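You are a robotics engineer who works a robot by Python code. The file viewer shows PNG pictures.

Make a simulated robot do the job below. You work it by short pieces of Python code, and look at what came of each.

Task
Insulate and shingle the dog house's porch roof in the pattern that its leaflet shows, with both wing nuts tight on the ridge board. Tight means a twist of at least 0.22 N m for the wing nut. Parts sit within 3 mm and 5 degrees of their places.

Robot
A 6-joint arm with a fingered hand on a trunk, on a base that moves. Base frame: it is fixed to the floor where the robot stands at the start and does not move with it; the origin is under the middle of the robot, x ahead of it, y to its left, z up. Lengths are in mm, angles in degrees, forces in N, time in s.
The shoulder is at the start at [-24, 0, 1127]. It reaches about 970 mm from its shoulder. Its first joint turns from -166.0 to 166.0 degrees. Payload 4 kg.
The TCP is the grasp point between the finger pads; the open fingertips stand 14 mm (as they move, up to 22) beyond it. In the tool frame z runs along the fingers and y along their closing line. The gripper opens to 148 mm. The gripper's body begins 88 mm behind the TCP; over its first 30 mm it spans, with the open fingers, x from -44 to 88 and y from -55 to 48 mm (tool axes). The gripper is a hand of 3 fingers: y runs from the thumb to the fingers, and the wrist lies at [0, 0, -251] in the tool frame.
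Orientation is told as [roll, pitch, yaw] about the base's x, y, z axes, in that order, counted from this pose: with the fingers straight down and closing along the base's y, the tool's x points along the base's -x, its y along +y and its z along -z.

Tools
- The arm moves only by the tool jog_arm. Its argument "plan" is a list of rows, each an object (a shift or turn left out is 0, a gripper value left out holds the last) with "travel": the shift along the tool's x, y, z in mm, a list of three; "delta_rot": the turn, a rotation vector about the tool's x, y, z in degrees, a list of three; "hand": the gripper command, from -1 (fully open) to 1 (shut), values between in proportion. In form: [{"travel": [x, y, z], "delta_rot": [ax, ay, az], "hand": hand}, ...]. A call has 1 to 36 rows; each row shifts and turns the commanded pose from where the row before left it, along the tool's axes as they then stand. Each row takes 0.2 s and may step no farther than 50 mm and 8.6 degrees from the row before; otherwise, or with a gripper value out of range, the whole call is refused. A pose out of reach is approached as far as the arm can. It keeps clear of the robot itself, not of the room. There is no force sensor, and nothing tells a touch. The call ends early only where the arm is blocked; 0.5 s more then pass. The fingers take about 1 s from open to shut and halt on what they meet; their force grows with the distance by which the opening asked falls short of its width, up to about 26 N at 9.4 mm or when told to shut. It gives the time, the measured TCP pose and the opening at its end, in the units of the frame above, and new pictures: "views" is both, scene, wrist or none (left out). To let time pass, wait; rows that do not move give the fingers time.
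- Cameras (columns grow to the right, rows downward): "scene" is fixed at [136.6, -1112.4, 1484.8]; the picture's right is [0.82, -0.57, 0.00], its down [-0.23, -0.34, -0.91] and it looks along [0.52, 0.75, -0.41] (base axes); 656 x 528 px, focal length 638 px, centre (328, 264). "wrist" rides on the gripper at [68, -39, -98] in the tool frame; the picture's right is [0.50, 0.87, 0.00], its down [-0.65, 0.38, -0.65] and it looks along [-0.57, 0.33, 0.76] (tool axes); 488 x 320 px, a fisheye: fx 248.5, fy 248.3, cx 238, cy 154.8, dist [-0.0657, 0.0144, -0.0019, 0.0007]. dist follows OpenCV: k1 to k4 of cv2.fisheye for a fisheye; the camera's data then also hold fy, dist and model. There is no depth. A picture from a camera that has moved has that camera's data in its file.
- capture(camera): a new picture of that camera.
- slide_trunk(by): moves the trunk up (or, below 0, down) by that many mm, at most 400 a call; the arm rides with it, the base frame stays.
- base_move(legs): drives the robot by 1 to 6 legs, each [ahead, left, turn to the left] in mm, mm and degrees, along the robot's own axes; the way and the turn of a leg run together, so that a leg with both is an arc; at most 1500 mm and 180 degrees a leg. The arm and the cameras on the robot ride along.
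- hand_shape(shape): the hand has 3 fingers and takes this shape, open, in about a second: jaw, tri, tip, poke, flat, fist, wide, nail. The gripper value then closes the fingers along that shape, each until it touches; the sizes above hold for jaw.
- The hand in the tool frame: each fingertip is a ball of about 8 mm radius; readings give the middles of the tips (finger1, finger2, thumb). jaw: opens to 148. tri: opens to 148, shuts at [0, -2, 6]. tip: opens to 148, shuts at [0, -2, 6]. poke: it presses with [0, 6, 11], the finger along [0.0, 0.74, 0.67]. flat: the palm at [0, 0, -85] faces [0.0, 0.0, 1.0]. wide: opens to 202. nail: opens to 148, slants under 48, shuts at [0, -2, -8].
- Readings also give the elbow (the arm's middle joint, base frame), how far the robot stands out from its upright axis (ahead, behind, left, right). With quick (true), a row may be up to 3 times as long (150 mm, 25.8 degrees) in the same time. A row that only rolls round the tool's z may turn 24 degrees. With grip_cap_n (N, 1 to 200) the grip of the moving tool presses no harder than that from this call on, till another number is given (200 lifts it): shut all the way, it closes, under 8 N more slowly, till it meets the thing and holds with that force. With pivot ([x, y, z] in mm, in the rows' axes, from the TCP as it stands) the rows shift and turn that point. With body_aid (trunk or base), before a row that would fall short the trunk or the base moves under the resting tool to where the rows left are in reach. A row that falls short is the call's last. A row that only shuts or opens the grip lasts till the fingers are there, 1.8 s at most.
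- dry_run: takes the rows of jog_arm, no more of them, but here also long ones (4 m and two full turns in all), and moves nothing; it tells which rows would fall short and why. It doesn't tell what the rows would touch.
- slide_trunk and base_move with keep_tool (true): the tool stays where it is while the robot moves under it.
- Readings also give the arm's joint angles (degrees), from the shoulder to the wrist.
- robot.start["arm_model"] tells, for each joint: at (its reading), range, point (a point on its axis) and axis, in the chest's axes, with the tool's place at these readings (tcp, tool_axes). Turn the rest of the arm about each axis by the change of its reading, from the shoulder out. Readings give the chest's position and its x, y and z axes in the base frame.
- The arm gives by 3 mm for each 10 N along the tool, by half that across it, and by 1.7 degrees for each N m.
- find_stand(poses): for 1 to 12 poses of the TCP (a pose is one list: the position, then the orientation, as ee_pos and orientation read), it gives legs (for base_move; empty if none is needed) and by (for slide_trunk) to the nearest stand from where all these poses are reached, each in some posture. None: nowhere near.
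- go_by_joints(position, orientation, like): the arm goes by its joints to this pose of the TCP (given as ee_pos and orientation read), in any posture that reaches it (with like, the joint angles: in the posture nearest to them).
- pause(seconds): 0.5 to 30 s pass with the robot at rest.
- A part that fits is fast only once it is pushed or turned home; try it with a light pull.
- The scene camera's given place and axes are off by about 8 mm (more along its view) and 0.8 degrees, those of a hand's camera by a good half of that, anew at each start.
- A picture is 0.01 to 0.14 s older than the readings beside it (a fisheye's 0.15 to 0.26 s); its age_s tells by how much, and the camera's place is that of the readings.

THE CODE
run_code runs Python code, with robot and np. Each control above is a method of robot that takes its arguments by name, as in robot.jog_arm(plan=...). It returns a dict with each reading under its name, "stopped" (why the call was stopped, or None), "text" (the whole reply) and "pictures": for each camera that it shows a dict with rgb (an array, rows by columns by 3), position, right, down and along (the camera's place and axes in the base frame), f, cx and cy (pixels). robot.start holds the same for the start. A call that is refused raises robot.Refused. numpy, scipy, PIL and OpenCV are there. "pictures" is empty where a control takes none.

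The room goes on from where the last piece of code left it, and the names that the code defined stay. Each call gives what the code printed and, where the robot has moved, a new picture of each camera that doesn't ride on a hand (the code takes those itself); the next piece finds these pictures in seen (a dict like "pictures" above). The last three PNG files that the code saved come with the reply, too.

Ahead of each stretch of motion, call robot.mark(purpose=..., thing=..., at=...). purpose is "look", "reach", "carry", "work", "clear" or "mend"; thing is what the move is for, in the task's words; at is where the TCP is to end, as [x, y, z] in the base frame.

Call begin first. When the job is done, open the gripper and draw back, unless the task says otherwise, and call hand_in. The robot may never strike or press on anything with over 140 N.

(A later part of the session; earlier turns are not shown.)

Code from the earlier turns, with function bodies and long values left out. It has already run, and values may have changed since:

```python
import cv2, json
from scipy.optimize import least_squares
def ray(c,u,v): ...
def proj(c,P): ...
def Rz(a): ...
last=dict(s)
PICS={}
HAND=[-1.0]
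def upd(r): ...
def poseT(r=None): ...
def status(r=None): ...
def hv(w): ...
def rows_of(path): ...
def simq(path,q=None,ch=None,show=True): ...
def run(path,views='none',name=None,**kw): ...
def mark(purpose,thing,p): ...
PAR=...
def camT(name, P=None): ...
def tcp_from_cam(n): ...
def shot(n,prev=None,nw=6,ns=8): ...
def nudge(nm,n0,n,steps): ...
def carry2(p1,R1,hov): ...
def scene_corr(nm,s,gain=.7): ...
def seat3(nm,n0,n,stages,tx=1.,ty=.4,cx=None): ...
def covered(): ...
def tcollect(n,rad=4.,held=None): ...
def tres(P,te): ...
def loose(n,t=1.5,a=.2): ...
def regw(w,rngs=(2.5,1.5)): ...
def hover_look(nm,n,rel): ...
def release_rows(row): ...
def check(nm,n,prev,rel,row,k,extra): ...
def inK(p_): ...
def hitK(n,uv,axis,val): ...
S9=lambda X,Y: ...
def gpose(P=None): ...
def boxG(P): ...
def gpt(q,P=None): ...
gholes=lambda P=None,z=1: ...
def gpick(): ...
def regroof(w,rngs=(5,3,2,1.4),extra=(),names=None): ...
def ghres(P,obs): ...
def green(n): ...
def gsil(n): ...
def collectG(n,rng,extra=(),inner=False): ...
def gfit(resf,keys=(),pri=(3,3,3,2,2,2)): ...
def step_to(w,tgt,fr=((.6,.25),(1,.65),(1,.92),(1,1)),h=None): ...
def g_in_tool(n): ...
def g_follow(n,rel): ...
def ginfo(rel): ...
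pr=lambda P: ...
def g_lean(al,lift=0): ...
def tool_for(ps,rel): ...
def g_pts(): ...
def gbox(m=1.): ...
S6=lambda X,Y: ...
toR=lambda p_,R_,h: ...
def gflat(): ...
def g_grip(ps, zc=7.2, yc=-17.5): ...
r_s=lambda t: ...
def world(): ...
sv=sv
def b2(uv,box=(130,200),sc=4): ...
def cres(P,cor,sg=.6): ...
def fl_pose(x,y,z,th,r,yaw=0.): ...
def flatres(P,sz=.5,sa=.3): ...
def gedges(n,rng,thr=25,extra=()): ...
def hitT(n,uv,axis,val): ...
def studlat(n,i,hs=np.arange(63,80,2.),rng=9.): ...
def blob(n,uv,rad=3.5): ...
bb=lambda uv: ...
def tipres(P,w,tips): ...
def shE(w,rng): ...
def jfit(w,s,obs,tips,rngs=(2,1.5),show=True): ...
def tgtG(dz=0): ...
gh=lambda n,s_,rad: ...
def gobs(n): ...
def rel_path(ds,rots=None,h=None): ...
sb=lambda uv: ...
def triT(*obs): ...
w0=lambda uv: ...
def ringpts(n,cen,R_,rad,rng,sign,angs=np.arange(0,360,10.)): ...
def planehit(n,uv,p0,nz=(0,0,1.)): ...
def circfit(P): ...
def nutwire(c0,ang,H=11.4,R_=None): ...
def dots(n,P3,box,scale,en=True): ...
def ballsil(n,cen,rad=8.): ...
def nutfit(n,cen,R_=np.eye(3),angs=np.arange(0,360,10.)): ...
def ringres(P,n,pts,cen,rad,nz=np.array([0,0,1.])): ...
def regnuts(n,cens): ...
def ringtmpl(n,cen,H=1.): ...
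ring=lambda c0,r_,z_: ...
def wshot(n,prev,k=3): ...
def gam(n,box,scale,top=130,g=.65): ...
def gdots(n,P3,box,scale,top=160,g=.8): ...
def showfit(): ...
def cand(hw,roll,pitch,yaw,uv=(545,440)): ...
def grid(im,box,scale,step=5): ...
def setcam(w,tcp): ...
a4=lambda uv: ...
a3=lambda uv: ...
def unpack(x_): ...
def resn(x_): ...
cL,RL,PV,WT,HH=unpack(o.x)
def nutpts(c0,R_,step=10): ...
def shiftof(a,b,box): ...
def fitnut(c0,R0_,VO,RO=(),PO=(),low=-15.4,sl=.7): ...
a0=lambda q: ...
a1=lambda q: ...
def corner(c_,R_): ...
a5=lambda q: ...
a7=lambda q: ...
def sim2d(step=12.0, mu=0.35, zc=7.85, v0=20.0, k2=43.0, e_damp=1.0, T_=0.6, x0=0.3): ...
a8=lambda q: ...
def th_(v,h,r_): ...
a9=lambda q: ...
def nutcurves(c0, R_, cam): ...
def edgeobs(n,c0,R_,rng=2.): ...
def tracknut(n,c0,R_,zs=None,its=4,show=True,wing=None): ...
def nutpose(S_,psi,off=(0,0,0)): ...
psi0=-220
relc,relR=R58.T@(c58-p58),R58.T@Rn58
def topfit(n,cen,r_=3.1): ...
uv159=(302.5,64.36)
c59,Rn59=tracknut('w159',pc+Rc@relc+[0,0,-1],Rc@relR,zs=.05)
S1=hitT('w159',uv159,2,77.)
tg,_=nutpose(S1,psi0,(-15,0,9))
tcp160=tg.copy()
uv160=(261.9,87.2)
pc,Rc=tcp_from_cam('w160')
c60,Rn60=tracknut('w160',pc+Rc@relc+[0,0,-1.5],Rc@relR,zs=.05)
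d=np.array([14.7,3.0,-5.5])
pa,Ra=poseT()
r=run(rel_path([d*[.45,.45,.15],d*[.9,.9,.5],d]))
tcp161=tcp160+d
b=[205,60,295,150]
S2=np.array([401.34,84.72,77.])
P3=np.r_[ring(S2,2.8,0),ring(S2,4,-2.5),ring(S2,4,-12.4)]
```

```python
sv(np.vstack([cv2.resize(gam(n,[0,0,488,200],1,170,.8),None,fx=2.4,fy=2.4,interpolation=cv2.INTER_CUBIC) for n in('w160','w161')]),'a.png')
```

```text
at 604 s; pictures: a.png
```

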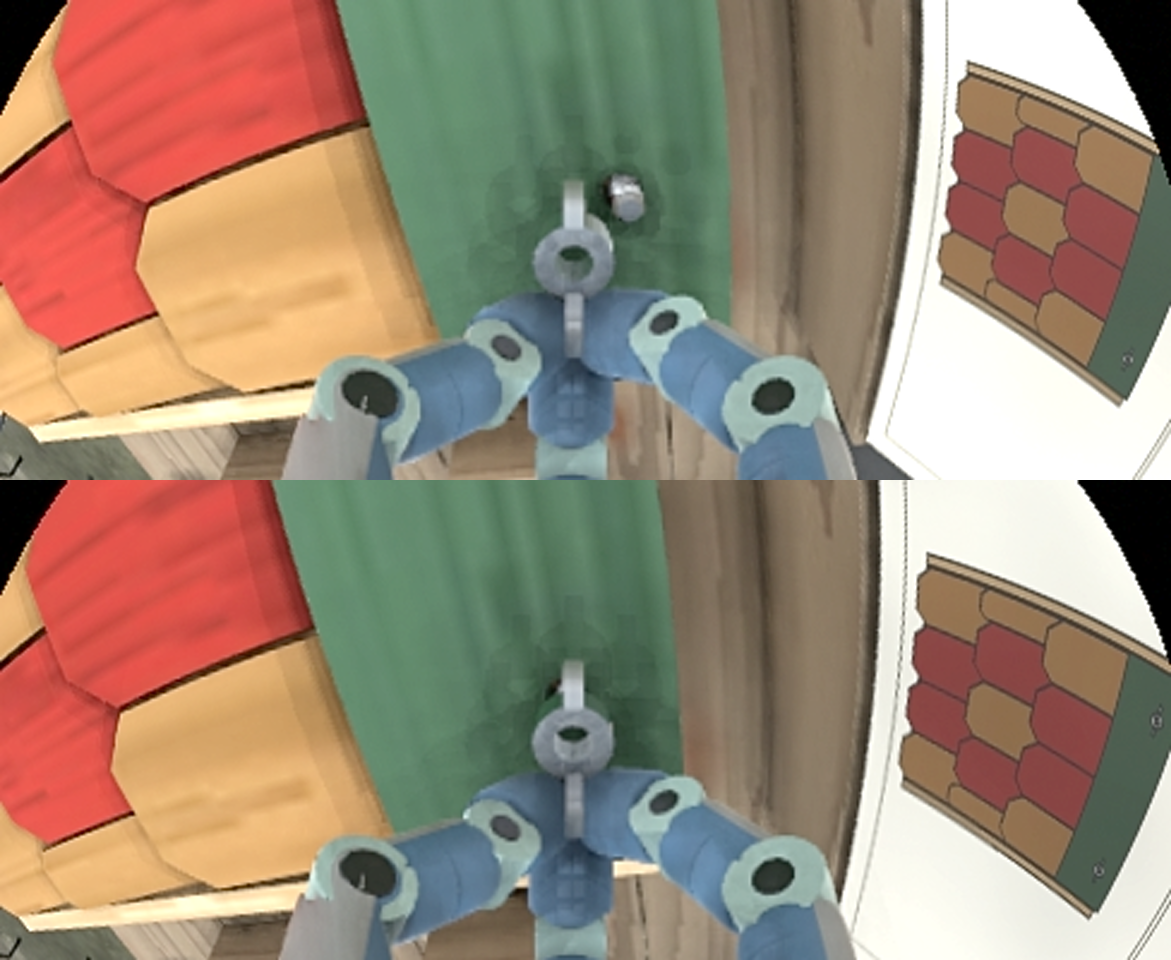

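```python
for n in('w159','w160','w161'):
    p0_=tcp_from_cam(n)[0]; loose(n,3.,.25); regroof(n); print(p0_.round(2),tcp_from_cam(n)[0].round(2),np.degrees(tcp_from_cam(n)[1][:2,2]).round(2))
print(triT(('w159',uv159),('w160',uv160)))
```

```text
w159 reg [-0.1, 2.95, 1.31, -0.01, 0.02, 0.17] rms 0.58
[352.39  58.8  133.98] [352.29  61.75 135.29] [0.03 0.  ]
w160 reg [-0.22, 2.86, 1.91, -0.43, -0.54, 0.54] rms 0.57
[383.16  63.39 109.74] [383.19  65.48 112.12] [ 0.37 -0.35]
w161 reg [-3.42, 2.11, -0.52, -0.44, -0.05, 0.66] rms 0.69
[397.86  66.39 104.24] [394.45  67.5  102.72] [-0.11 -0.44]
(array([401.68,  85.37,  77.23]), [0.3, 0.3])
at 604 s; pictures: none, as the robot has not moved
```

```python
def gray(n):
    g=PICS[n]['rgb'].astype(np.float32).mean(2); g=np.log(g+12); g=g-cv2.GaussianBlur(g,(0,0),8); return np.clip(128+g*170,0,255).astype(np.uint8)
hm=np.full((320,488),255,np.uint8)
cv2.fillPoly(hm,[np.array([(88,320),(100,230),(120,140),(185,115),(212,110),(212,65),(262,65),(268,112),(300,112),(360,140),(380,230),(392,320)])],0)
yy,xx=np.mgrid[:320,:488]; hm[np.hypot(xx-238,yy-155)>238]=0; hm[:5]=0
def depth_guess(n,uv):
    o,d=ray(camT(n),*uv)
    P=o+d*(60-o[2])/d[2] if d[2]<-.05 else o+d*600
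    if P[0]>445 or (d[2]>=-.05 and d[0]>0):
        nl=np.array([-np.cos(np.radians(30)),0,np.sin(np.radians(30))]); t=(np.array([480,0,80.])-o)@nl/(d@nl); Q=o+d*t
        if Q[2]>78 and Q[1]>-10: return Q,'L'
        return o+d*(-17-o[2])/min(d[2],-.1),'o'
    if P[1]>12 and 60<P[0]: return P,'R'
    return o+d*(0-o[2])/min(d[2],-.2),'o'
def match(a,b,pts,P3):
    ga,gb=gray(a).astype(np.float32),gray(b).astype(np.float32); ca,cb=camT(a),camT(b); out=[]
    for uv,(P,k) in zip(pts,P3):
        nl=np.array([-.866,0,.5]) if k=='L' else np.array([0,0,1.]); h=7
        def w(uv_): o,d=ray(ca,*uv_); return proj(cb,o+d*((P-o)@nl)/(d@nl))[0]
        u0=w(uv); J=np.c_[w(uv+[1,0])-u0,w(uv+[0,1])-u0]
        if not(6<u0[0]<481 and 6<u0[1]<313) or hm[int(u0[1]),int(u0[0])]==0: out.append(None); continue
        tp=cv2.getRectSubPix(ga,(2*h+1,2*h+1),tuple(map(float,uv))); S_=9; M=np.c_[J,u0-J@[h+S_,h+S_]]
        im=cv2.warpAffine(gb,M,(2*(h+S_)+1,)*2,flags=cv2.INTER_CUBIC|cv2.WARP_INVERSE_MAP); sc=cv2.matchTemplate(im,tp,cv2.TM_CCOEFF_NORMED); iy,ix=np.unravel_index(sc.argmax(),sc.shape)
        if sc.max()<.8 or min(ix,iy)==0 or max(ix,iy)==2*S_: out.append(None); continue
        try:
            Mw=np.float32([[1,0,ix],[0,1,iy]]); cc,Mw=cv2.findTransformECC(tp,im,Mw,cv2.MOTION_TRANSLATION,(3,30,1e-4),None,1); out.append(u0+J@(Mw[:,2]-S_))
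        except cv2.error: out.append(None)
    return out
def corners(n):
    p=cv2.goodFeaturesToTrack(gray(n),140,.03,7,mask=cv2.erode(hm,np.ones((11,11),np.uint8)),blockSize=5); return p[:,0].astype(float)
def bundle(ref,others,sp=2.,sr=.2):
    pts=corners(ref); P3=[depth_guess(ref,u) for u in pts]; M={b:match(ref,b,pts,P3) for b in others}
    keep=[i for i in range(len(pts)) if any(M[b][i] is not None for b in others)]
    o=camT(ref)['position']; D=np.array([ray(camT(ref),*pts[i])[1] for i in keep]); t0=np.array([np.linalg.norm(P3[i][0]-o) for i in keep]); sg=np.array([{'R':5.,'L':15.,'o':150.}[P3[i][1]] for i in keep])
    keys=[b+'_'+k for b in others for k in 'xyzabc']; x0=np.array([PAR[k] for k in keys]); pr=np.tile([sp]*3+[sr]*3,len(others))
    def f(x_):
        P=dict(PAR); P.update(zip(keys,x_[:len(keys)])); X=o+D*x_[len(keys):,None]; r=[(x_[len(keys):]-t0)/sg,(x_[:len(keys)]-x0)/pr]
        for b in others:
            ii=[j for j,i in enumerate(keep) if M[b][i] is not None]; r.append(((proj(camT(b,P),X[ii])-np.array([M[b][keep[j]] for j in ii]))/.25).ravel())
        return np.concatenate(r)
    s=least_squares(f,np.r_[x0,t0],loss='soft_l1'); PAR.update(zip(keys,map(float,s.x[:len(keys)]))); sd=np.sqrt(np.diag(np.linalg.pinv(s.jac.T@s.jac)))[:len(keys)]
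    for j,b in enumerate(others): print(b,sum(m is not None for m in M[b]),'tcp',tcp_from_cam(b)[0].round(2),'z',np.degrees(tcp_from_cam(b)[1][:2,2]).round(2),'sd',sd[6*j:6*j+6].round(2))
    print('med res px',np.median(np.abs(s.fun[len(keep)+len(keys):]))*.25); return pts[keep],o+D*s.x[len(keys):,None],[P3[i][1] for i in keep]
for n in('w159','w160','w161'):
    for k in 'xyzabc': PAR[n+'_'+k]=0.
setcam('w160',tcp160); setcam('w161',tcp161)
pts_,X_,K_=bundle('w160',['w159','w161']); pts_,X_,K_=bundle('w160',['w159','w161'])
print(tcp_from_cam('w160')[0],triT(('w159',uv159),('w160',uv160)))
print([ (k,K_.count(k)) for k in 'RLo'],X_[np.array(K_)=='R'][:,2].round())
```

```text
w159 72 tcp [351.08  60.76 133.32] z [0.54 0.26] sd [0.38 0.12 0.2  0.1  0.11 0.04]
w161 79 tcp [398.85  66.2  104.9 ] z [-0.32 -0.06] sd [0.17 0.07 0.08 0.05 0.04 0.02]
med res px 0.13683288701779617
w159 73 tcp [351.21  60.68 133.32] z [0.5  0.36] sd [0.34 0.12 0.18 0.09 0.09 0.04]
w161 79 tcp [398.68  66.19 104.96] z [-0.33 -0.04] sd [0.16 0.07 0.08 0.05 0.03 0.02]
med res px 0.13559404406081654
[383.16  63.39 109.74] (array([401.29,  84.28,  75.69]), [0.2, 0.2])
[('R', 26), ('L', 32), ('o', 23)] [62. 62. 59. 66. 63. 62. 52. 62. 55. 65. 64. 61. 62. 59. 62. 45. 70. 56. 58. 37. 59. 70. 56. 65. 61. 63.]
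at 604 s; pictures: none, as the robot has not moved
```

```python
S2=np.array([401.3,84.4,76.0])
pc,Rc=tcp_from_cam('w161')
c61,Rn61=tracknut('w161',pc+Rc@relc+[0,0,-1.5],Rc@relR,zs=.05)
for z in(24,25,26): print(hitT('w161',(238.3,101.3),2,pc[2]-z))
b=[205,60,295,150]
P3=np.r_[ring(S2,2.8,0),ring(S2,4,-2.5),ring(S2,4,-11.4),ring(S2+[-1.2,.8,0],5,-11.4)]
sv(np.hstack([gdots('w160',P3,b,7,170,.8),gdots('w161',P3,b,7,170,.8)]),'b.png')
```

```text
w161 top [402.15  85.3   91.18] axis deg [2.1 8.3] base [401.72  83.58  79.53] n 54 rms 0.28
[401.98  84.77  80.96]
[401.88  84.22  79.96]
[401.78  83.67  78.96]
at 604 s; pictures: b.png
```

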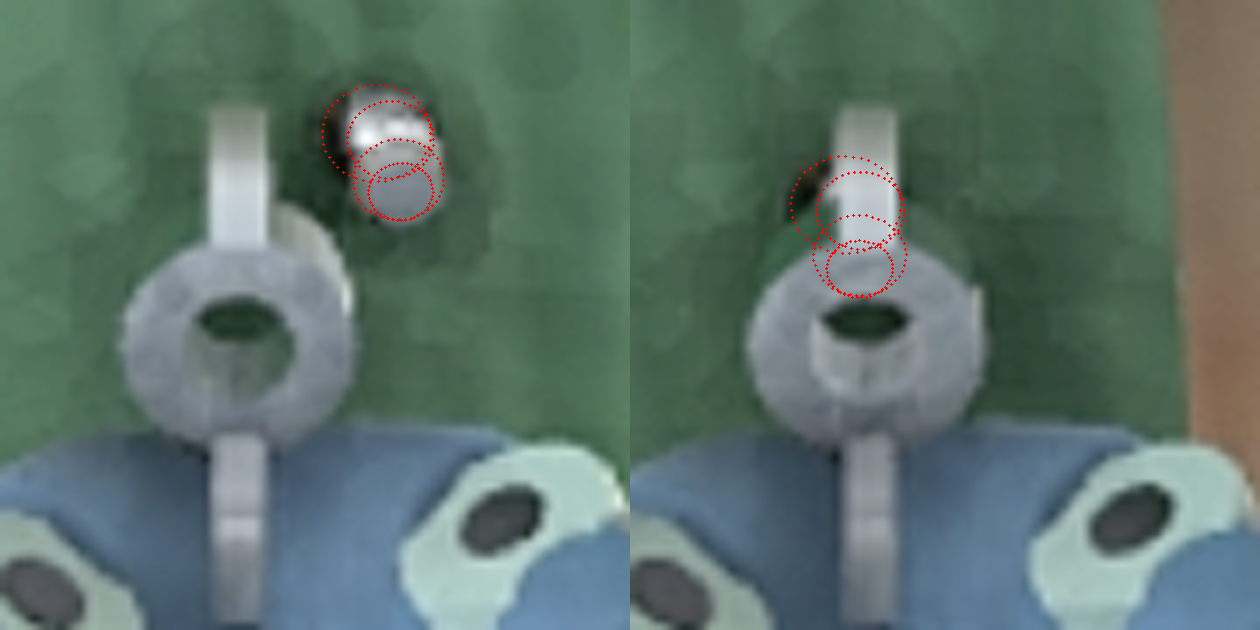

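```python
d=np.array([-.5,.3,-7]); pa,Ra=poseT()
mark('carry','wing nut',pa+d)
r=run(rel_path([d*[1,1,.35],d*[1,1,.7],d])); print(r['fingertips'])
shot('162','161',6,6); setcam('w162',pc+d); bundle('w160',['w162'])
pc,Rc=tcp_from_cam('w162')
c62,Rn62=tracknut('w162',pc+Rc@relc+[0,0,-1.5],Rc@relR,zs=.05)
sv(np.hstack([gam('w161',b,7,170,.8),gam('w162',b,7,170,.8)]),'b.png')
```

```text
t 604.5 T [398.02  64.83  98.5 ] z [-0.002, -0.0, -1.0] y [0.766, -0.643, -0.002] w 0.9 q [12. 66. 26.  2. 81. 28.] stop None
[[8.1, 4.6, 6.2], [-4.4, 2.3, 3.8], [-0.8, -6.2, 4.8]]
w162 81 tcp [398.37  66.24  97.5 ] z [-0.43 -0.56] sd [0.21 0.08 0.13 0.11 0.06 0.04]
med res px 0.14034999898576928
w162 top [402.14  84.71  83.55] axis deg [1.2 6.1] base [401.89  83.46  71.84] n 48 rms 0.45
at 605 s; pictures: scene, b.png
```

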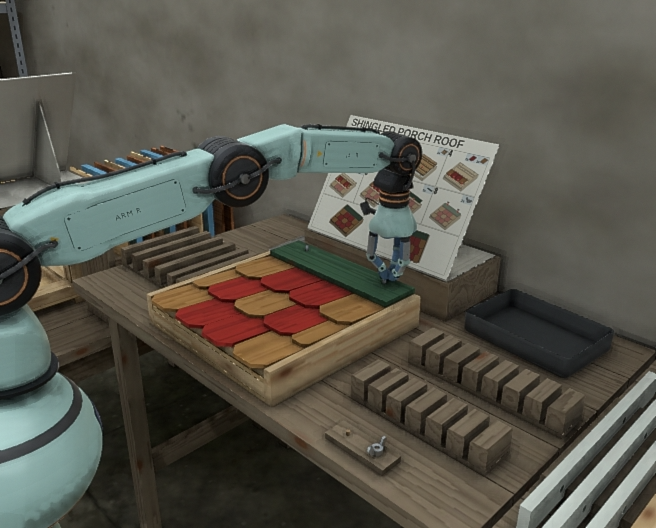

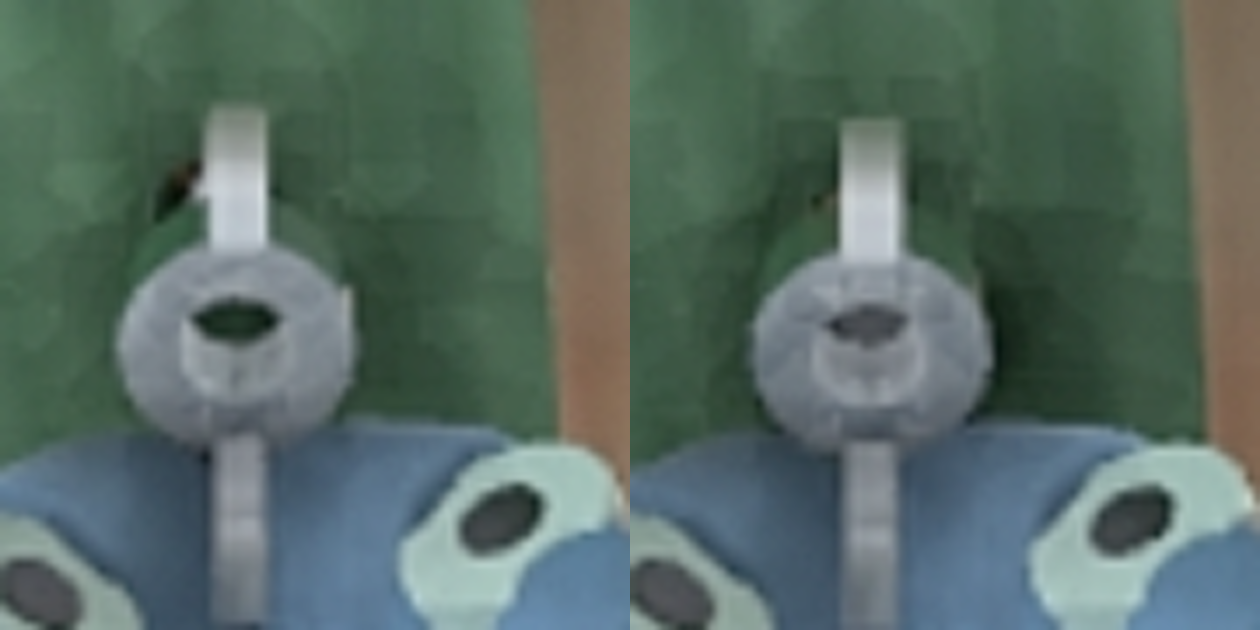

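```python
piv=Rc.T@(np.array([401.6,84.2,pc[2]])-pc); piv[2]=0; print(piv)
def orbit(angs,dzs,piv,h=None):
    pa,Ra=poseT(); h=HAND[0] if h is None else h; c_0=pa+Ra@piv; out=[(pa,Ra,HAND[0])]
    for a,dz in zip(angs,dzs):
        R_=Ra@Rz(a); out.append((c_0-R_@piv+Ra@[0,0,dz],R_,h))
    return out
path=orbit([3,10,18,26,34,42,45],[.8,1.3,1.5,1.6,1.7,1.8,1.8],piv); Q,e=simq(path)
mark('work','wing nut',path[-1][0])
r=run(path); print(r['fingertips'])
shot('163','162',6,6); setcam('w163',pc+path[-1][0]-path[0][0]); bundle('w160',['w163'])
pc,Rc=tcp_from_cam('w163')
c63,Rn63=tracknut('w163',pc+Rc@relc,Rc@relR,zs=.05)
sv(np.hstack([gam('w162',b,7,170,.8),gam('w163',b,7,170,.8)]),'b.png')
sv(gam('s163',[350,235,420,305],12,200,.8),'c.png')
```

```text
[15.82 -9.09  0.  ]
rows 7 err 0.2 margin 24 max dq [0. 1. 3. 0. 1. 8.] end [12. 60. 38.  2. 75. 73.]
t 606.8 T [386.13  72.81  97.3 ] z [-0.002, 0.002, -1.0] y [0.091, -0.996, -0.002] w 1.6 q [12. 60. 38.  2. 75. 73.] stop None
[[7.5, 4.3, 6.0], [-2.9, 3.3, 4.6], [-0.8, -6.2, 4.8]]
w163 5 tcp [387.99  75.23  98.4 ] z [-0.26 -0.65] sd [1.74 0.72 1.45 0.31 0.2  0.11]
med res px 0.06950145658591111
w163 top [404.69  86.33  85.93] axis deg [10.7  6.7] base [402.49  84.94  74.45] n 51 rms 0.36
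at 607 s; pictures: scene, b.png, c.png
```

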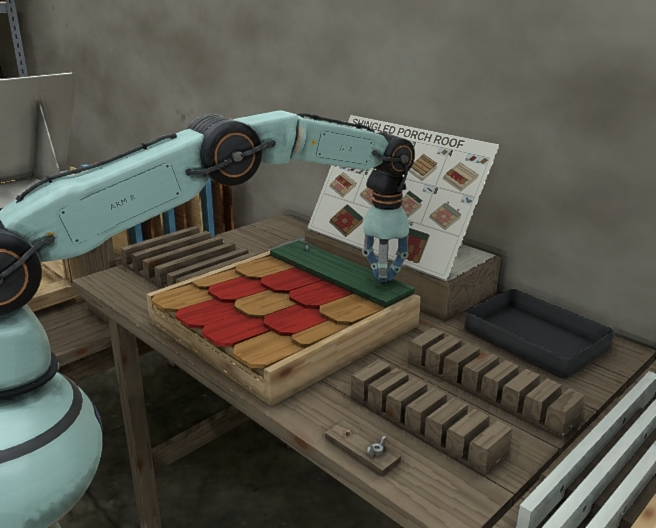

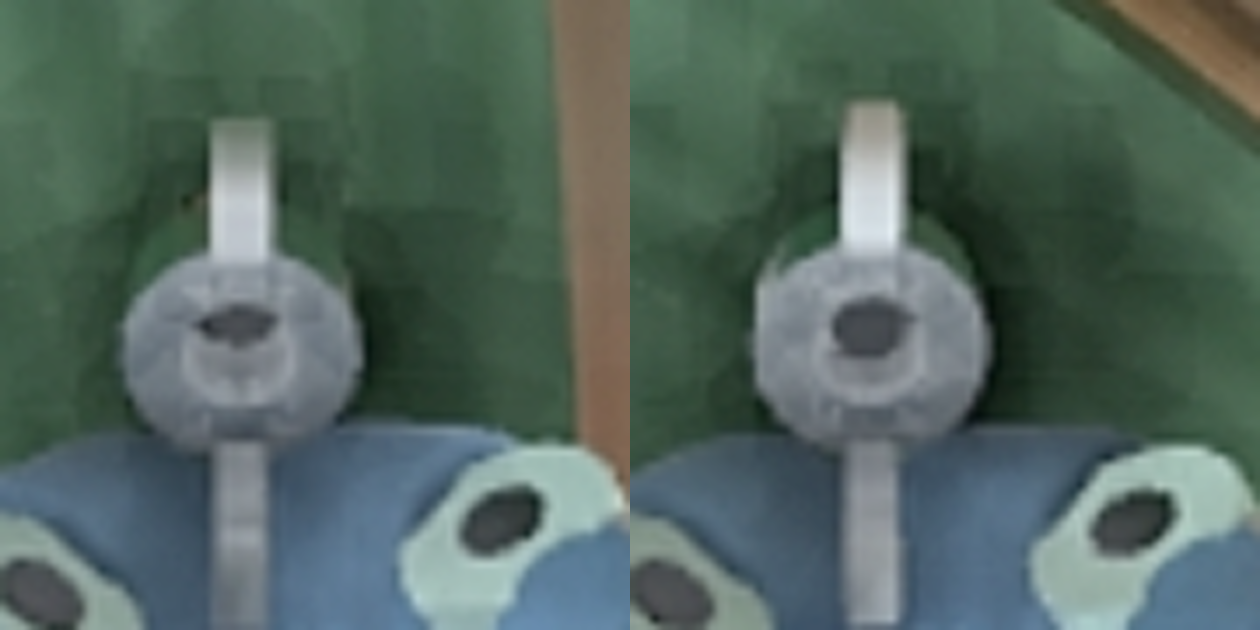

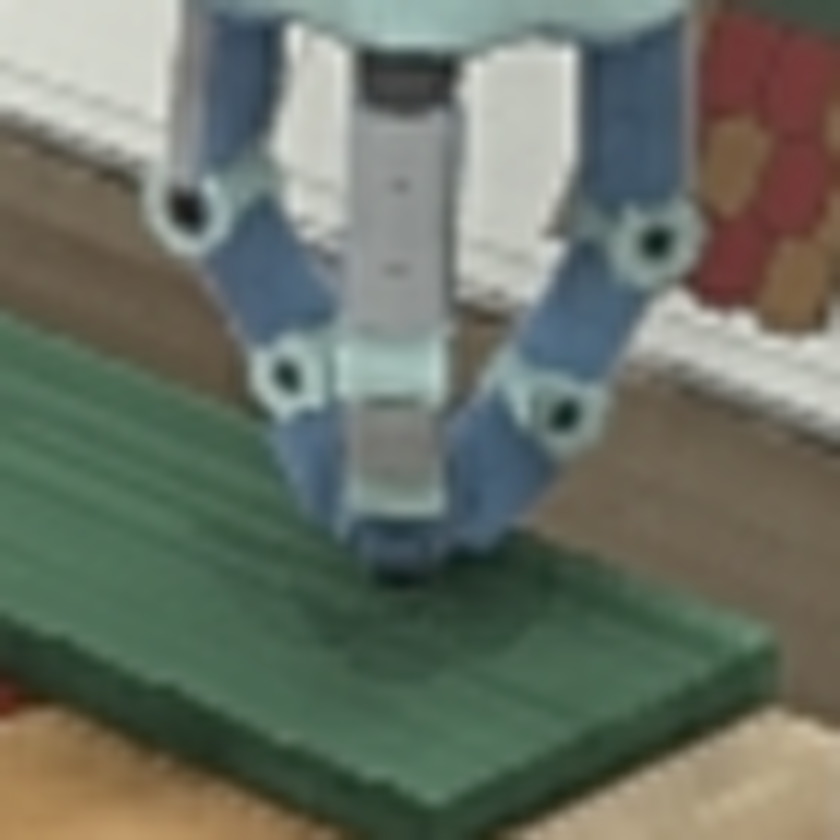

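```python
def orbit2(angs,dzs,piv0,piv1,h=None,k=2):
    pa,Ra=poseT(); h=HAND[0] if h is None else h; c_0=pa+Ra@piv0; out=[(pa,Ra,HAND[0])]
    for i,(a,dz) in enumerate(zip(angs,dzs)):
        R_=Ra@Rz(a); pv=piv0+(piv1-piv0)*min(1,(i+1)/k); out.append((c_0-R_@pv+Ra@[0,0,dz],R_,h))
    return out
piv1=piv*(1+1.3/np.linalg.norm(piv))
path=orbit2([3,10,18,26,34,42,45],[.5,1.,1.3,1.6,1.8,2,2],piv,piv1); Q,e=simq(path); piv=piv1
mark('work','wing nut',path[-1][0])
r=run(path); print(r['fingertips'])
shot('164','163',6,6)
pc,Rc=tcp_from_cam('w164')
c64,Rn64=tracknut('w164',pc+Rc@relc,Rc@relR,zs=.05); print(np.degrees(Rc.T@Rn64[:,2]))
sv(np.hstack([gam('w163',b,7,170,.8),gam('w164',b,7,170,.8)]),'b.png')
sv(gam('s164',[350,235,420,305],12,200,.8),'c.png')
```

```text
rows 7 err 0.0 margin 36 max dq [0. 1. 1. 0. 1. 8.] end [ 11.  58.  42.   1.  73. 119.]
t 609.1 T [382.1   86.83  94.  ] z [-0.004, 0.003, -1.0] y [-0.641, -0.767, 0.0] w 1.6 q [ 11.  58.  42.   2.  72. 119.] stop None
[[7.5, 4.3, 6.0], [-3.6, 3.8, 4.6], [-0.8, -6.2, 4.8]]
w164 top [404.35  85.    83.08] axis deg [ 8.3 -1.2] base [402.63  85.26  71.43] n 61 rms 0.37
[  7.33  -3.71 -56.7 ]
at 610 s; pictures: scene, b.png, c.png
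```

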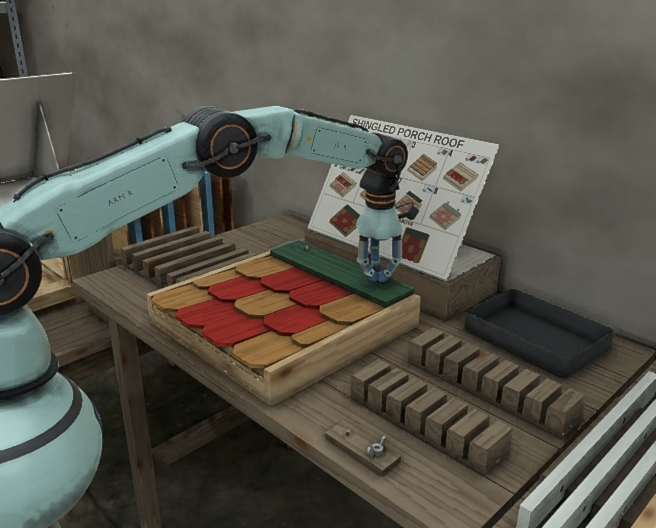

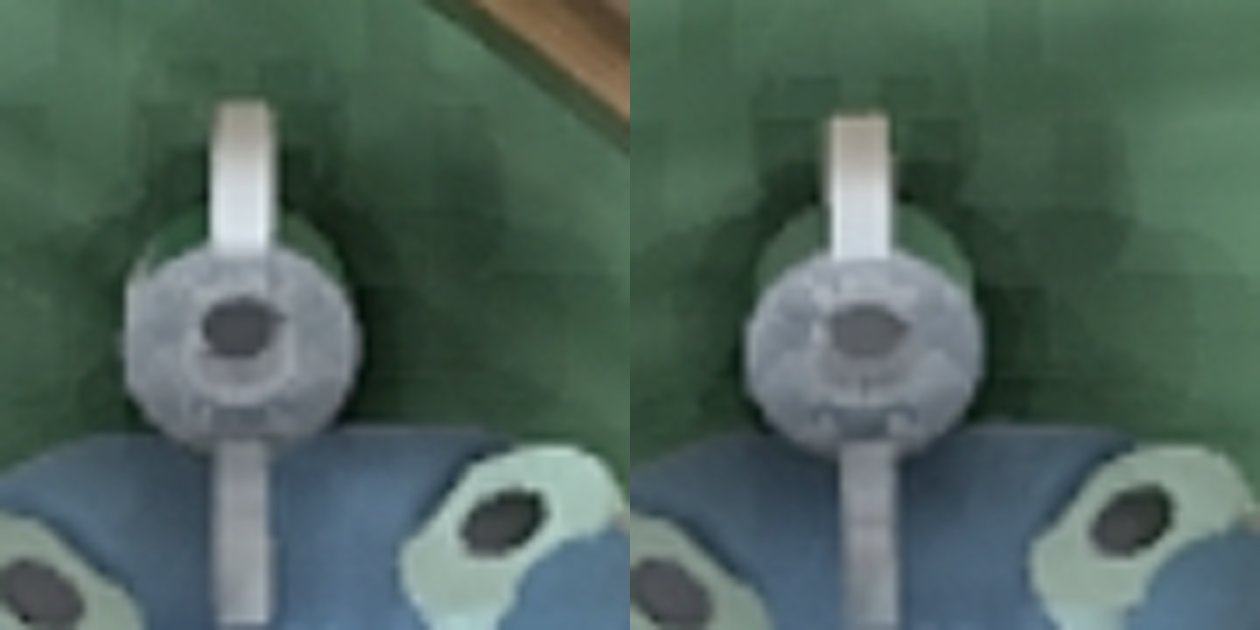

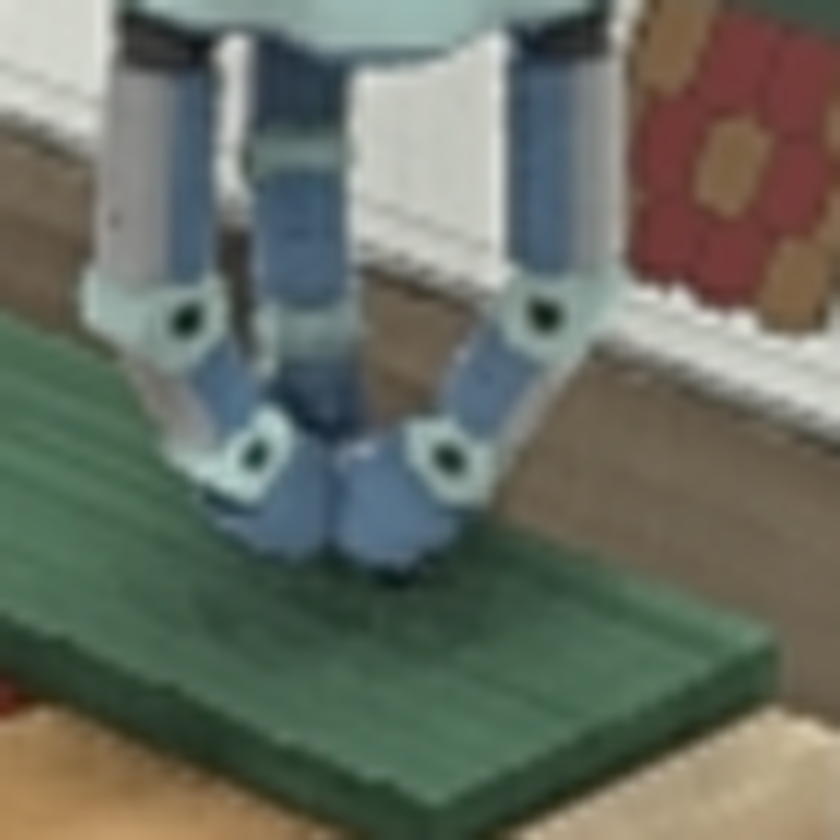

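```python
piv1=piv*(1+.5/np.linalg.norm(piv))
path=orbit2([3,10,18,26,34,42,48],[.5,1.,1.2,1.4,1.5,1.6,1.6],piv,piv1); Q,e=simq(path); piv=piv1
mark('work','wing nut',path[-1][0])
r=run(path); print(r['fingertips'])
shot('165','164',6,6)
pc,Rc=tcp_from_cam('w165')
c65,Rn65=tracknut('w165',pc+Rc@relc+[0,0,1],Rc@relR,zs=.05); print(np.degrees(Rc.T@Rn65[:,2]))
sv(np.hstack([gam('w164',b,7,170,.8),gam('w165',b,7,170,.8)]),'b.png')
sv(gam('s165',[350,235,420,305],12,200,.8),'c.png')
```

```text
rows 7 err 0.1 margin 4 max dq [0. 1. 1. 0. 1. 8.] end [  9.  60.  38.   1.  75. 168.]
t 611.3 T [390.01 101.17  92.9 ] z [-0.005, 0.003, -1.0] y [-0.999, -0.035, 0.005] w 1.5 q [ 10.  60.  38.   2.  75. 168.] stop None
[[7.5, 4.3, 6.0], [-3.6, 3.8, 4.6], [-0.8, -6.2, 4.8]]
w165 top [404.52  85.03  84.56] axis deg [ 2.7 -6.2] base [403.97  86.31  72.87] n 52 rms 0.29
[  6.98  -2.01 -56.83]
at 612 s; pictures: scene, b.png, c.png
```

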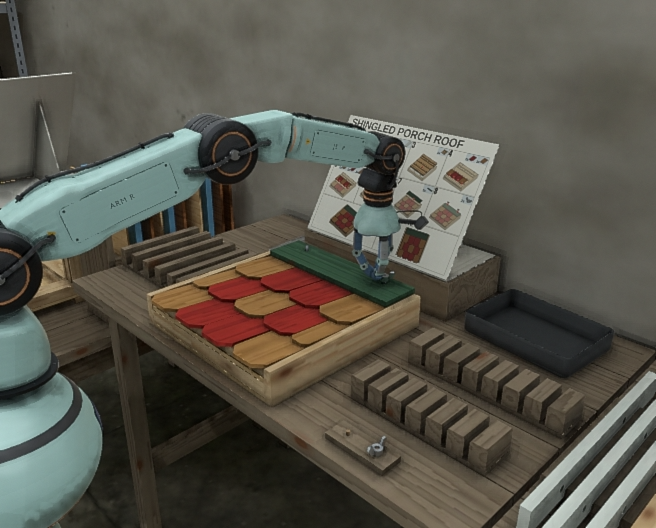

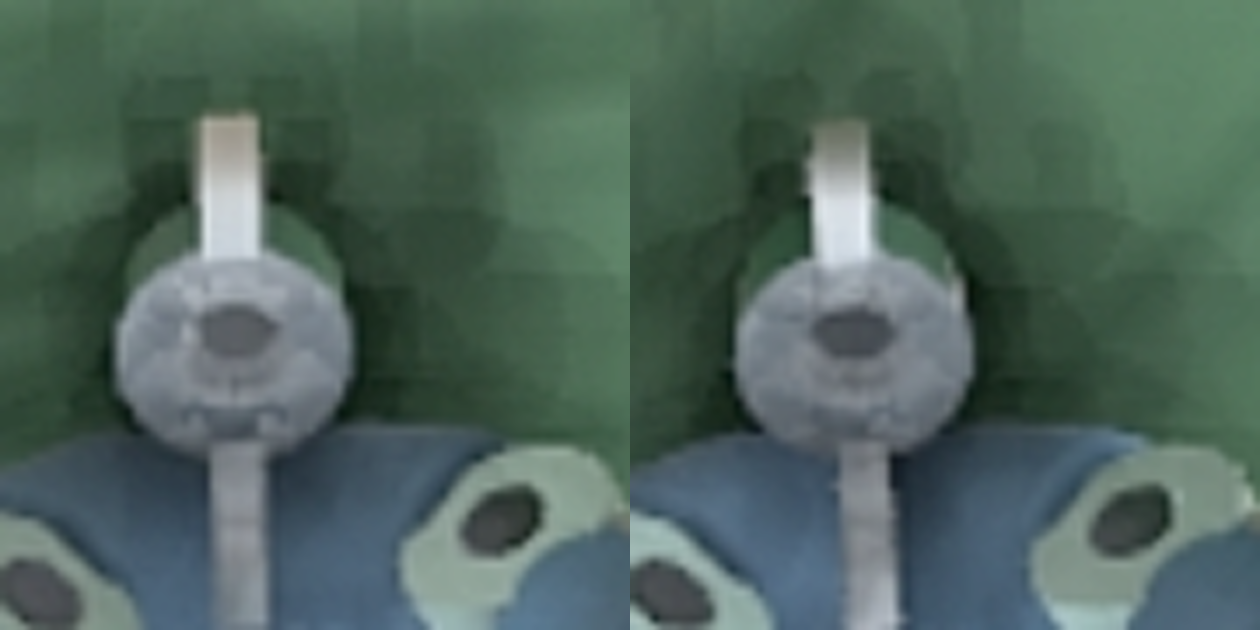

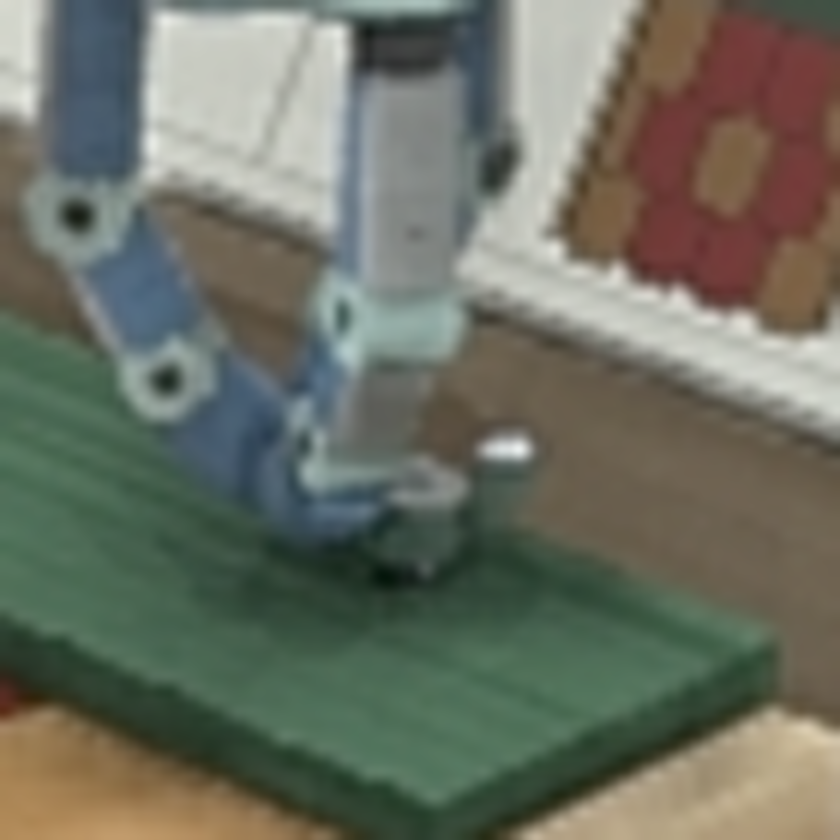

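```python
def wingaz(n,c0,R_=None):
    # wing line's azimuth in the tool frame from the two wing backs
    cam=camT(n); pc,Rc=tcp_from_cam(n); g=cv2.GaussianBlur(cam['rgb'].astype(float),(0,0),.5); B=g[...,2]
    return None
pc,Rc=tcp_from_cam('w165')
print('top',Rc.T@(c65-pc),'base',Rc.T@(c65-HH*Rn65[:,2]-pc))
for z in(-1.5,0,1.5): print(z,nutfit('w165',c65+[0,0,z],Rc@relR)[1:])
f1=hitT('w165',(205+(840-630)/7-.5,60+160/7-.5),2,c65[2]+9); f2=hitT('w165',(205+(875-630)/7-.5,60+600/7-.5),2,c65[2]+10); w_=Rc.T@(f1-f2); print(np.degrees(np.arctan2(w_[1],w_[0])))
pa,Ra=poseT()
cen_=[(pa+Ra@piv,Ra@Rz(-a),1.) for a in np.arange(0,335,24.)]; Q,e=simq(cen_); print(Q[[0,7,-1]].round(1),piv)
print(last["joints allow a turn about the tool's z of"])
```

```text
top [ 16.93 -10.73  11.24] base [ 15.5  -10.31  22.93]
-1.5 (array([404.54,  85.14,   3.85]), array([404.16,  85.62,   9.37]))
0 (array([405.03,  84.42,   3.8 ]), array([404.64,  84.86,   9.25]))
1.5 (array([405.49,  83.7 ,   3.8 ]), array([405.13,  84.11,   9.14]))
-33.85916923916767
rows 13 err 0.2 margin 5 max dq [ 0.  0.  0.  0.  0. 24.] end [  11.   65.   27.    2.   80. -145.]
[[  10.7   65.3   27.5    1.6   80.   167.3]
 [  10.7   65.4   27.3    1.6   80.1   -0.7]
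 [  10.7   65.4   27.3    1.6   80.2 -144.7]] [17.38 -9.99  0.  ]
[0.0, -340.0]
at 612 s; pictures: none, as the robot has not moved
```

```python
pv=np.array([16.6,-10.3,0]); pa,Ra=poseT()
def rolls(total,h,n=None,ease=True):
    n=n or int(np.ceil(abs(total)/23.9+(1 if ease else 0)))
    w=np.ones(n)
    if ease and n>2: w[0]=w[-1]=.5
    return [dict(delta_rot=[0,0,float(a)],hand=h) for a in total*w/w.sum()]
pth=[(pa,Ra,1.),(pa,Ra,hv(28)),(pa+Ra@(pv*.5),Ra@Rz(-3),hv(54)),(pa+Ra@(pv+[0,0,1]),Ra@Rz(-11),hv(54))]
rows=rows_of(pth)+rolls(-333.9+11,hv(54)); print(len(rows),[round(x_['delta_rot'][2],1) for x_ in rows])
mark('reach','wing nut',pa+Ra@(pv+[0,0,1]))
r=upd(robot.jog_arm(plan=rows,grip_cap_n=12)); HAND[0]=hv(54); status(r); print(r['fingertips'])
shot('166',None,6,6)
pc,Rc=tcp_from_cam('w166')
c66,Rn66=tracknut('w166',pc+Rc@[0,0,10.2],Rc@Rz(120)@np.diag([1,-1,-1]),zs=.05); print(Rc.T@(c66-pc),np.degrees(Rc.T@Rn66[:,2]))
b2_=[170,70,310,210]
sv(np.hstack([gam('w166',b2_,5,170,.8),gdots('w166',nutpts(c66,Rn66),b2_,5,170,.8)]),'b.png')
sv(gam('s166',[350,235,420,305],12,200,.8),'c.png')
```

```text
18 [0.0, -3.0, -8.0, -11.5, -23.1, -23.1, -23.1, -23.1, -23.1, -23.1, -23.1, -23.1, -23.1, -23.1, -23.1, -23.1, -23.1, -11.5]
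t 616.7 T [401.43  84.13  91.6 ] z [-0.005, -0.003, -1.0] y [-0.914, 0.405, 0.003] w 54.6 q [  10.   66.   26.    1.   81. -167.] stop None
[[30.0, 17.5, 6.1], [-29.5, 17.1, 6.1], [0.6, -34.8, 5.7]]
w166 top [400.48  84.39  80.24] axis deg [-1.3 -0.1] base [400.75  84.41  68.47] n 59 rms 0.26
[-0.74 -0.41 10.21] [  0.94   1.35 -57.27]
at 617 s; pictures: scene, b.png, c.png
```

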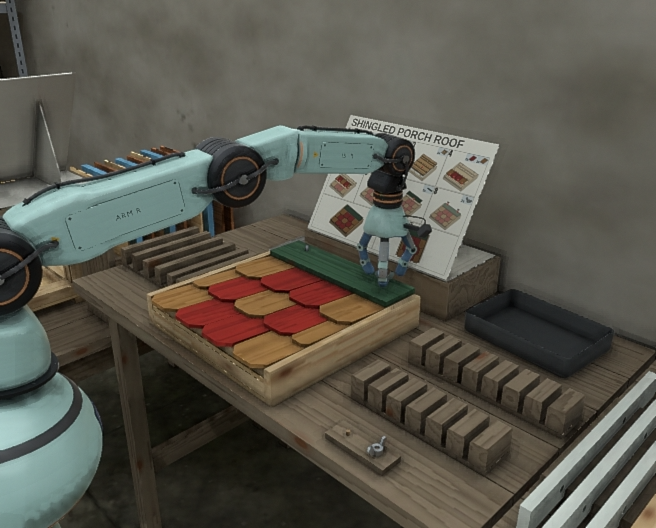

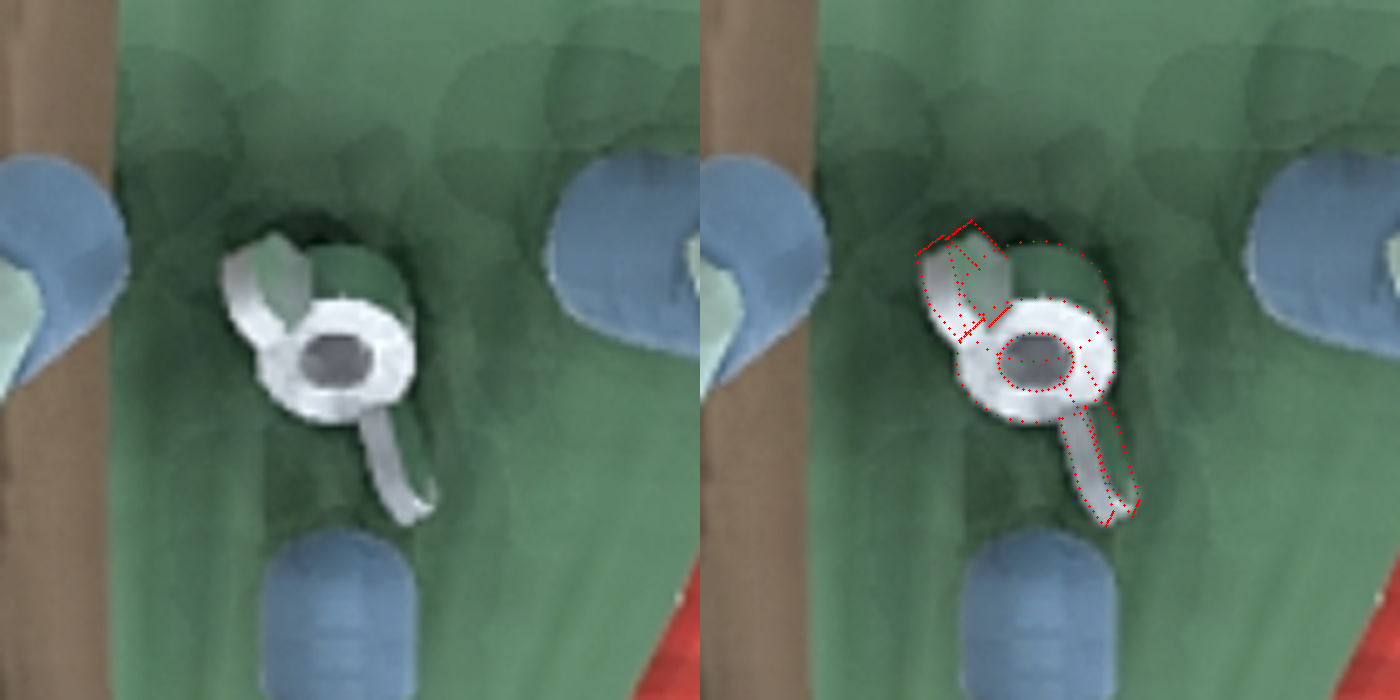

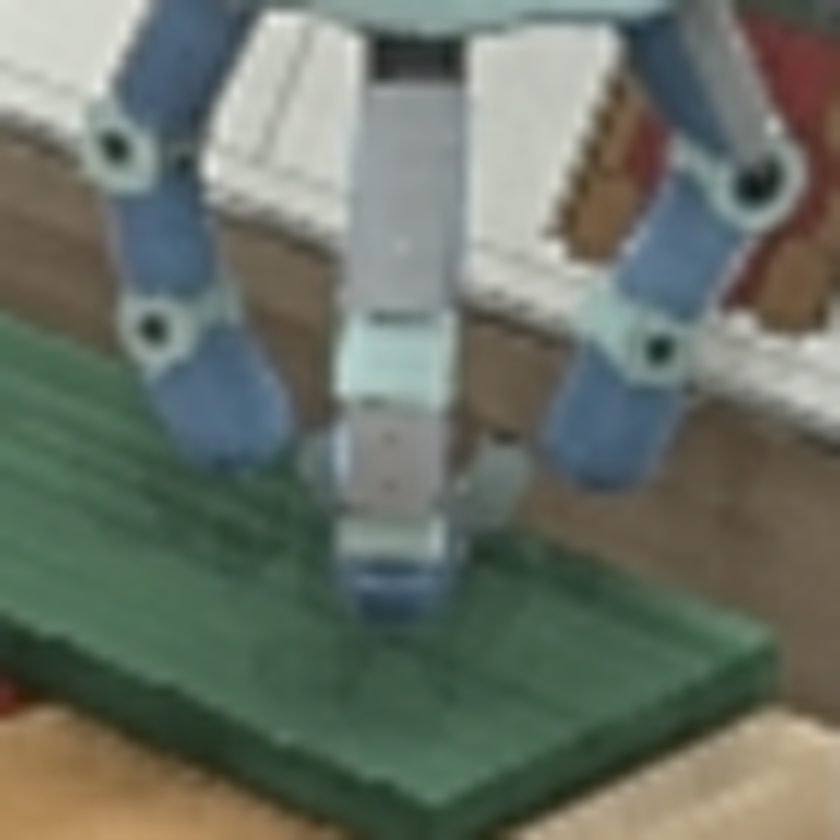

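```python
pa,Ra=poseT()
mark('work','wing nut',pa)
rows=[dict(travel=[-.5,-.3,0],hand=hv(32)),dict(hand=hv(24))]+rolls(333,hv(24))
r=upd(robot.jog_arm(plan=rows)); HAND[0]=hv(24); status(r); print(r['fingertips'])
shot('167',None,6,6)
def nutlook(n,az,z=10.5):
    pc,Rc=tcp_from_cam(n); c_,Rn=tracknut(n,pc+Rc@[0,0,z],Rc@Rz(az)@np.diag([1,-1,-1]),zs=.05,show=False); print(n,'top in tool',(Rc.T@(c_-pc)).round(2),'tilt',np.degrees(Rc.T@Rn[:,2])[:2].round(1),'px',proj(camT(n),c_)[0].round(2)); return c_,Rn
c67,Rn67=nutlook('w167',120)
sv(np.hstack([gam('w167',b2_,5,170,.8),gdots('w167',nutpts(c67,Rn67),b2_,5,170,.8)]),'b.png')
sv(gam('s167',[350,235,420,305],12,200,.8),'c.png')
```

```text
t 622.3 T [403.18  84.84  92.4 ] z [-0.007, -0.0, -1.0] y [-0.998, -0.056, 0.007] w 23.4 q [ 10.  67.  25.   1.  82. 166.] stop None
[[17.3, 10.2, 5.8], [-16.8, 9.4, 6.4], [0.3, -20.6, 6.0]]
w167 top in tool [ 0.81  0.4  10.53] tilt [-0.   3.5] px [239.26 140.42]
at 623 s; pictures: scene, b.png, c.png
```

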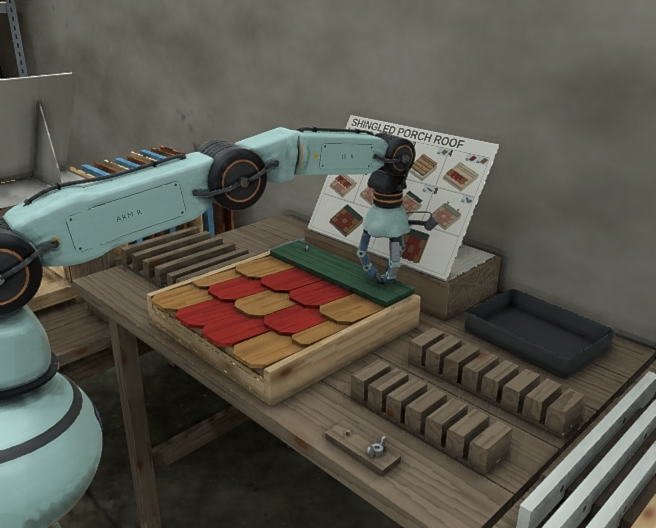

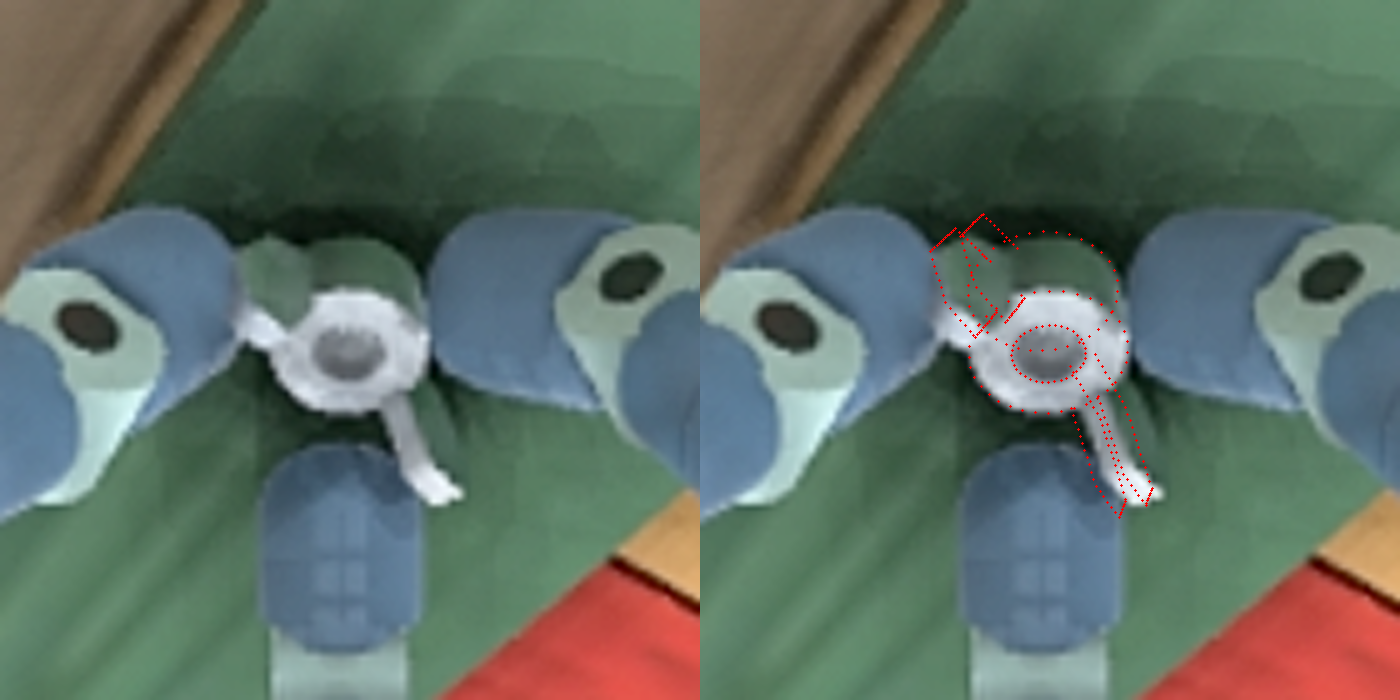

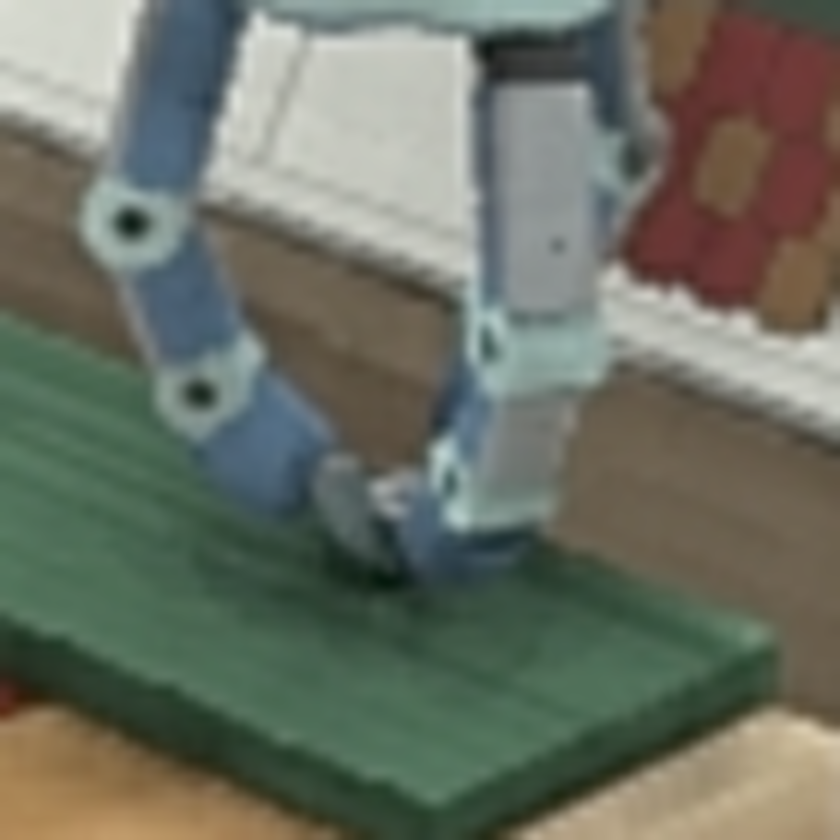

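```python
b3=[212,112,266,160]
def st(n,box,sc,lo=20,hi=150):
    im=PICS[n]['rgb'][box[1]:box[3],box[0]:box[2]].astype(float); im=np.clip((im-lo)/(hi-lo)*255,0,255).astype(np.uint8); return cv2.resize(im,None,fx=sc,fy=sc,interpolation=cv2.INTER_CUBIC)
sv(np.hstack([st('w166',b3,12,10,190),st('w167',b3,12,10,190)]),'a.png')
for n in('w166','w167'):
    pc,Rc=tcp_from_cam(n)
    print(n,pc.round(1))
    for z in(9,10.5,12,13.5):
        c_1=nutfit(n,hitT(n,{'w166':(236.6,141.9),'w167':(239.3,140.4)}[n],2,pc[2]-z)); print(z,c_1[1].round(2),c_1[2].round(2))
sv(np.hstack([cv2.resize(PICS[n]['rgb'],None,fx=1.4,fy=1.4,interpolation=cv2.INTER_CUBIC) for n in('w166','w167')]),'b.png')
```

```text
w166 [399.9  83.9  90.5]
9 [400.54  83.34   4.26] [400.58  83.39   9.02]
10.5 [400.41  84.52   4.32] [400.46  84.56   9.15]
12 [400.28  85.71   4.37] [400.33  85.75   9.26]
13.5 [400.16  86.87   4.42] [400.2   86.91   9.38]
w167 [402.2  85.9  89.6]
9 [402.63  83.89   4.18] [402.5   84.02   8.84]
10.5 [401.96  84.86   4.23] [401.83  85.     8.95]
12 [401.29  85.83   4.29] [401.16  85.97   9.08]
13.5 [400.62  86.8    4.34] [400.49  86.94   9.19]
at 623 s; pictures: a.png, b.png
```

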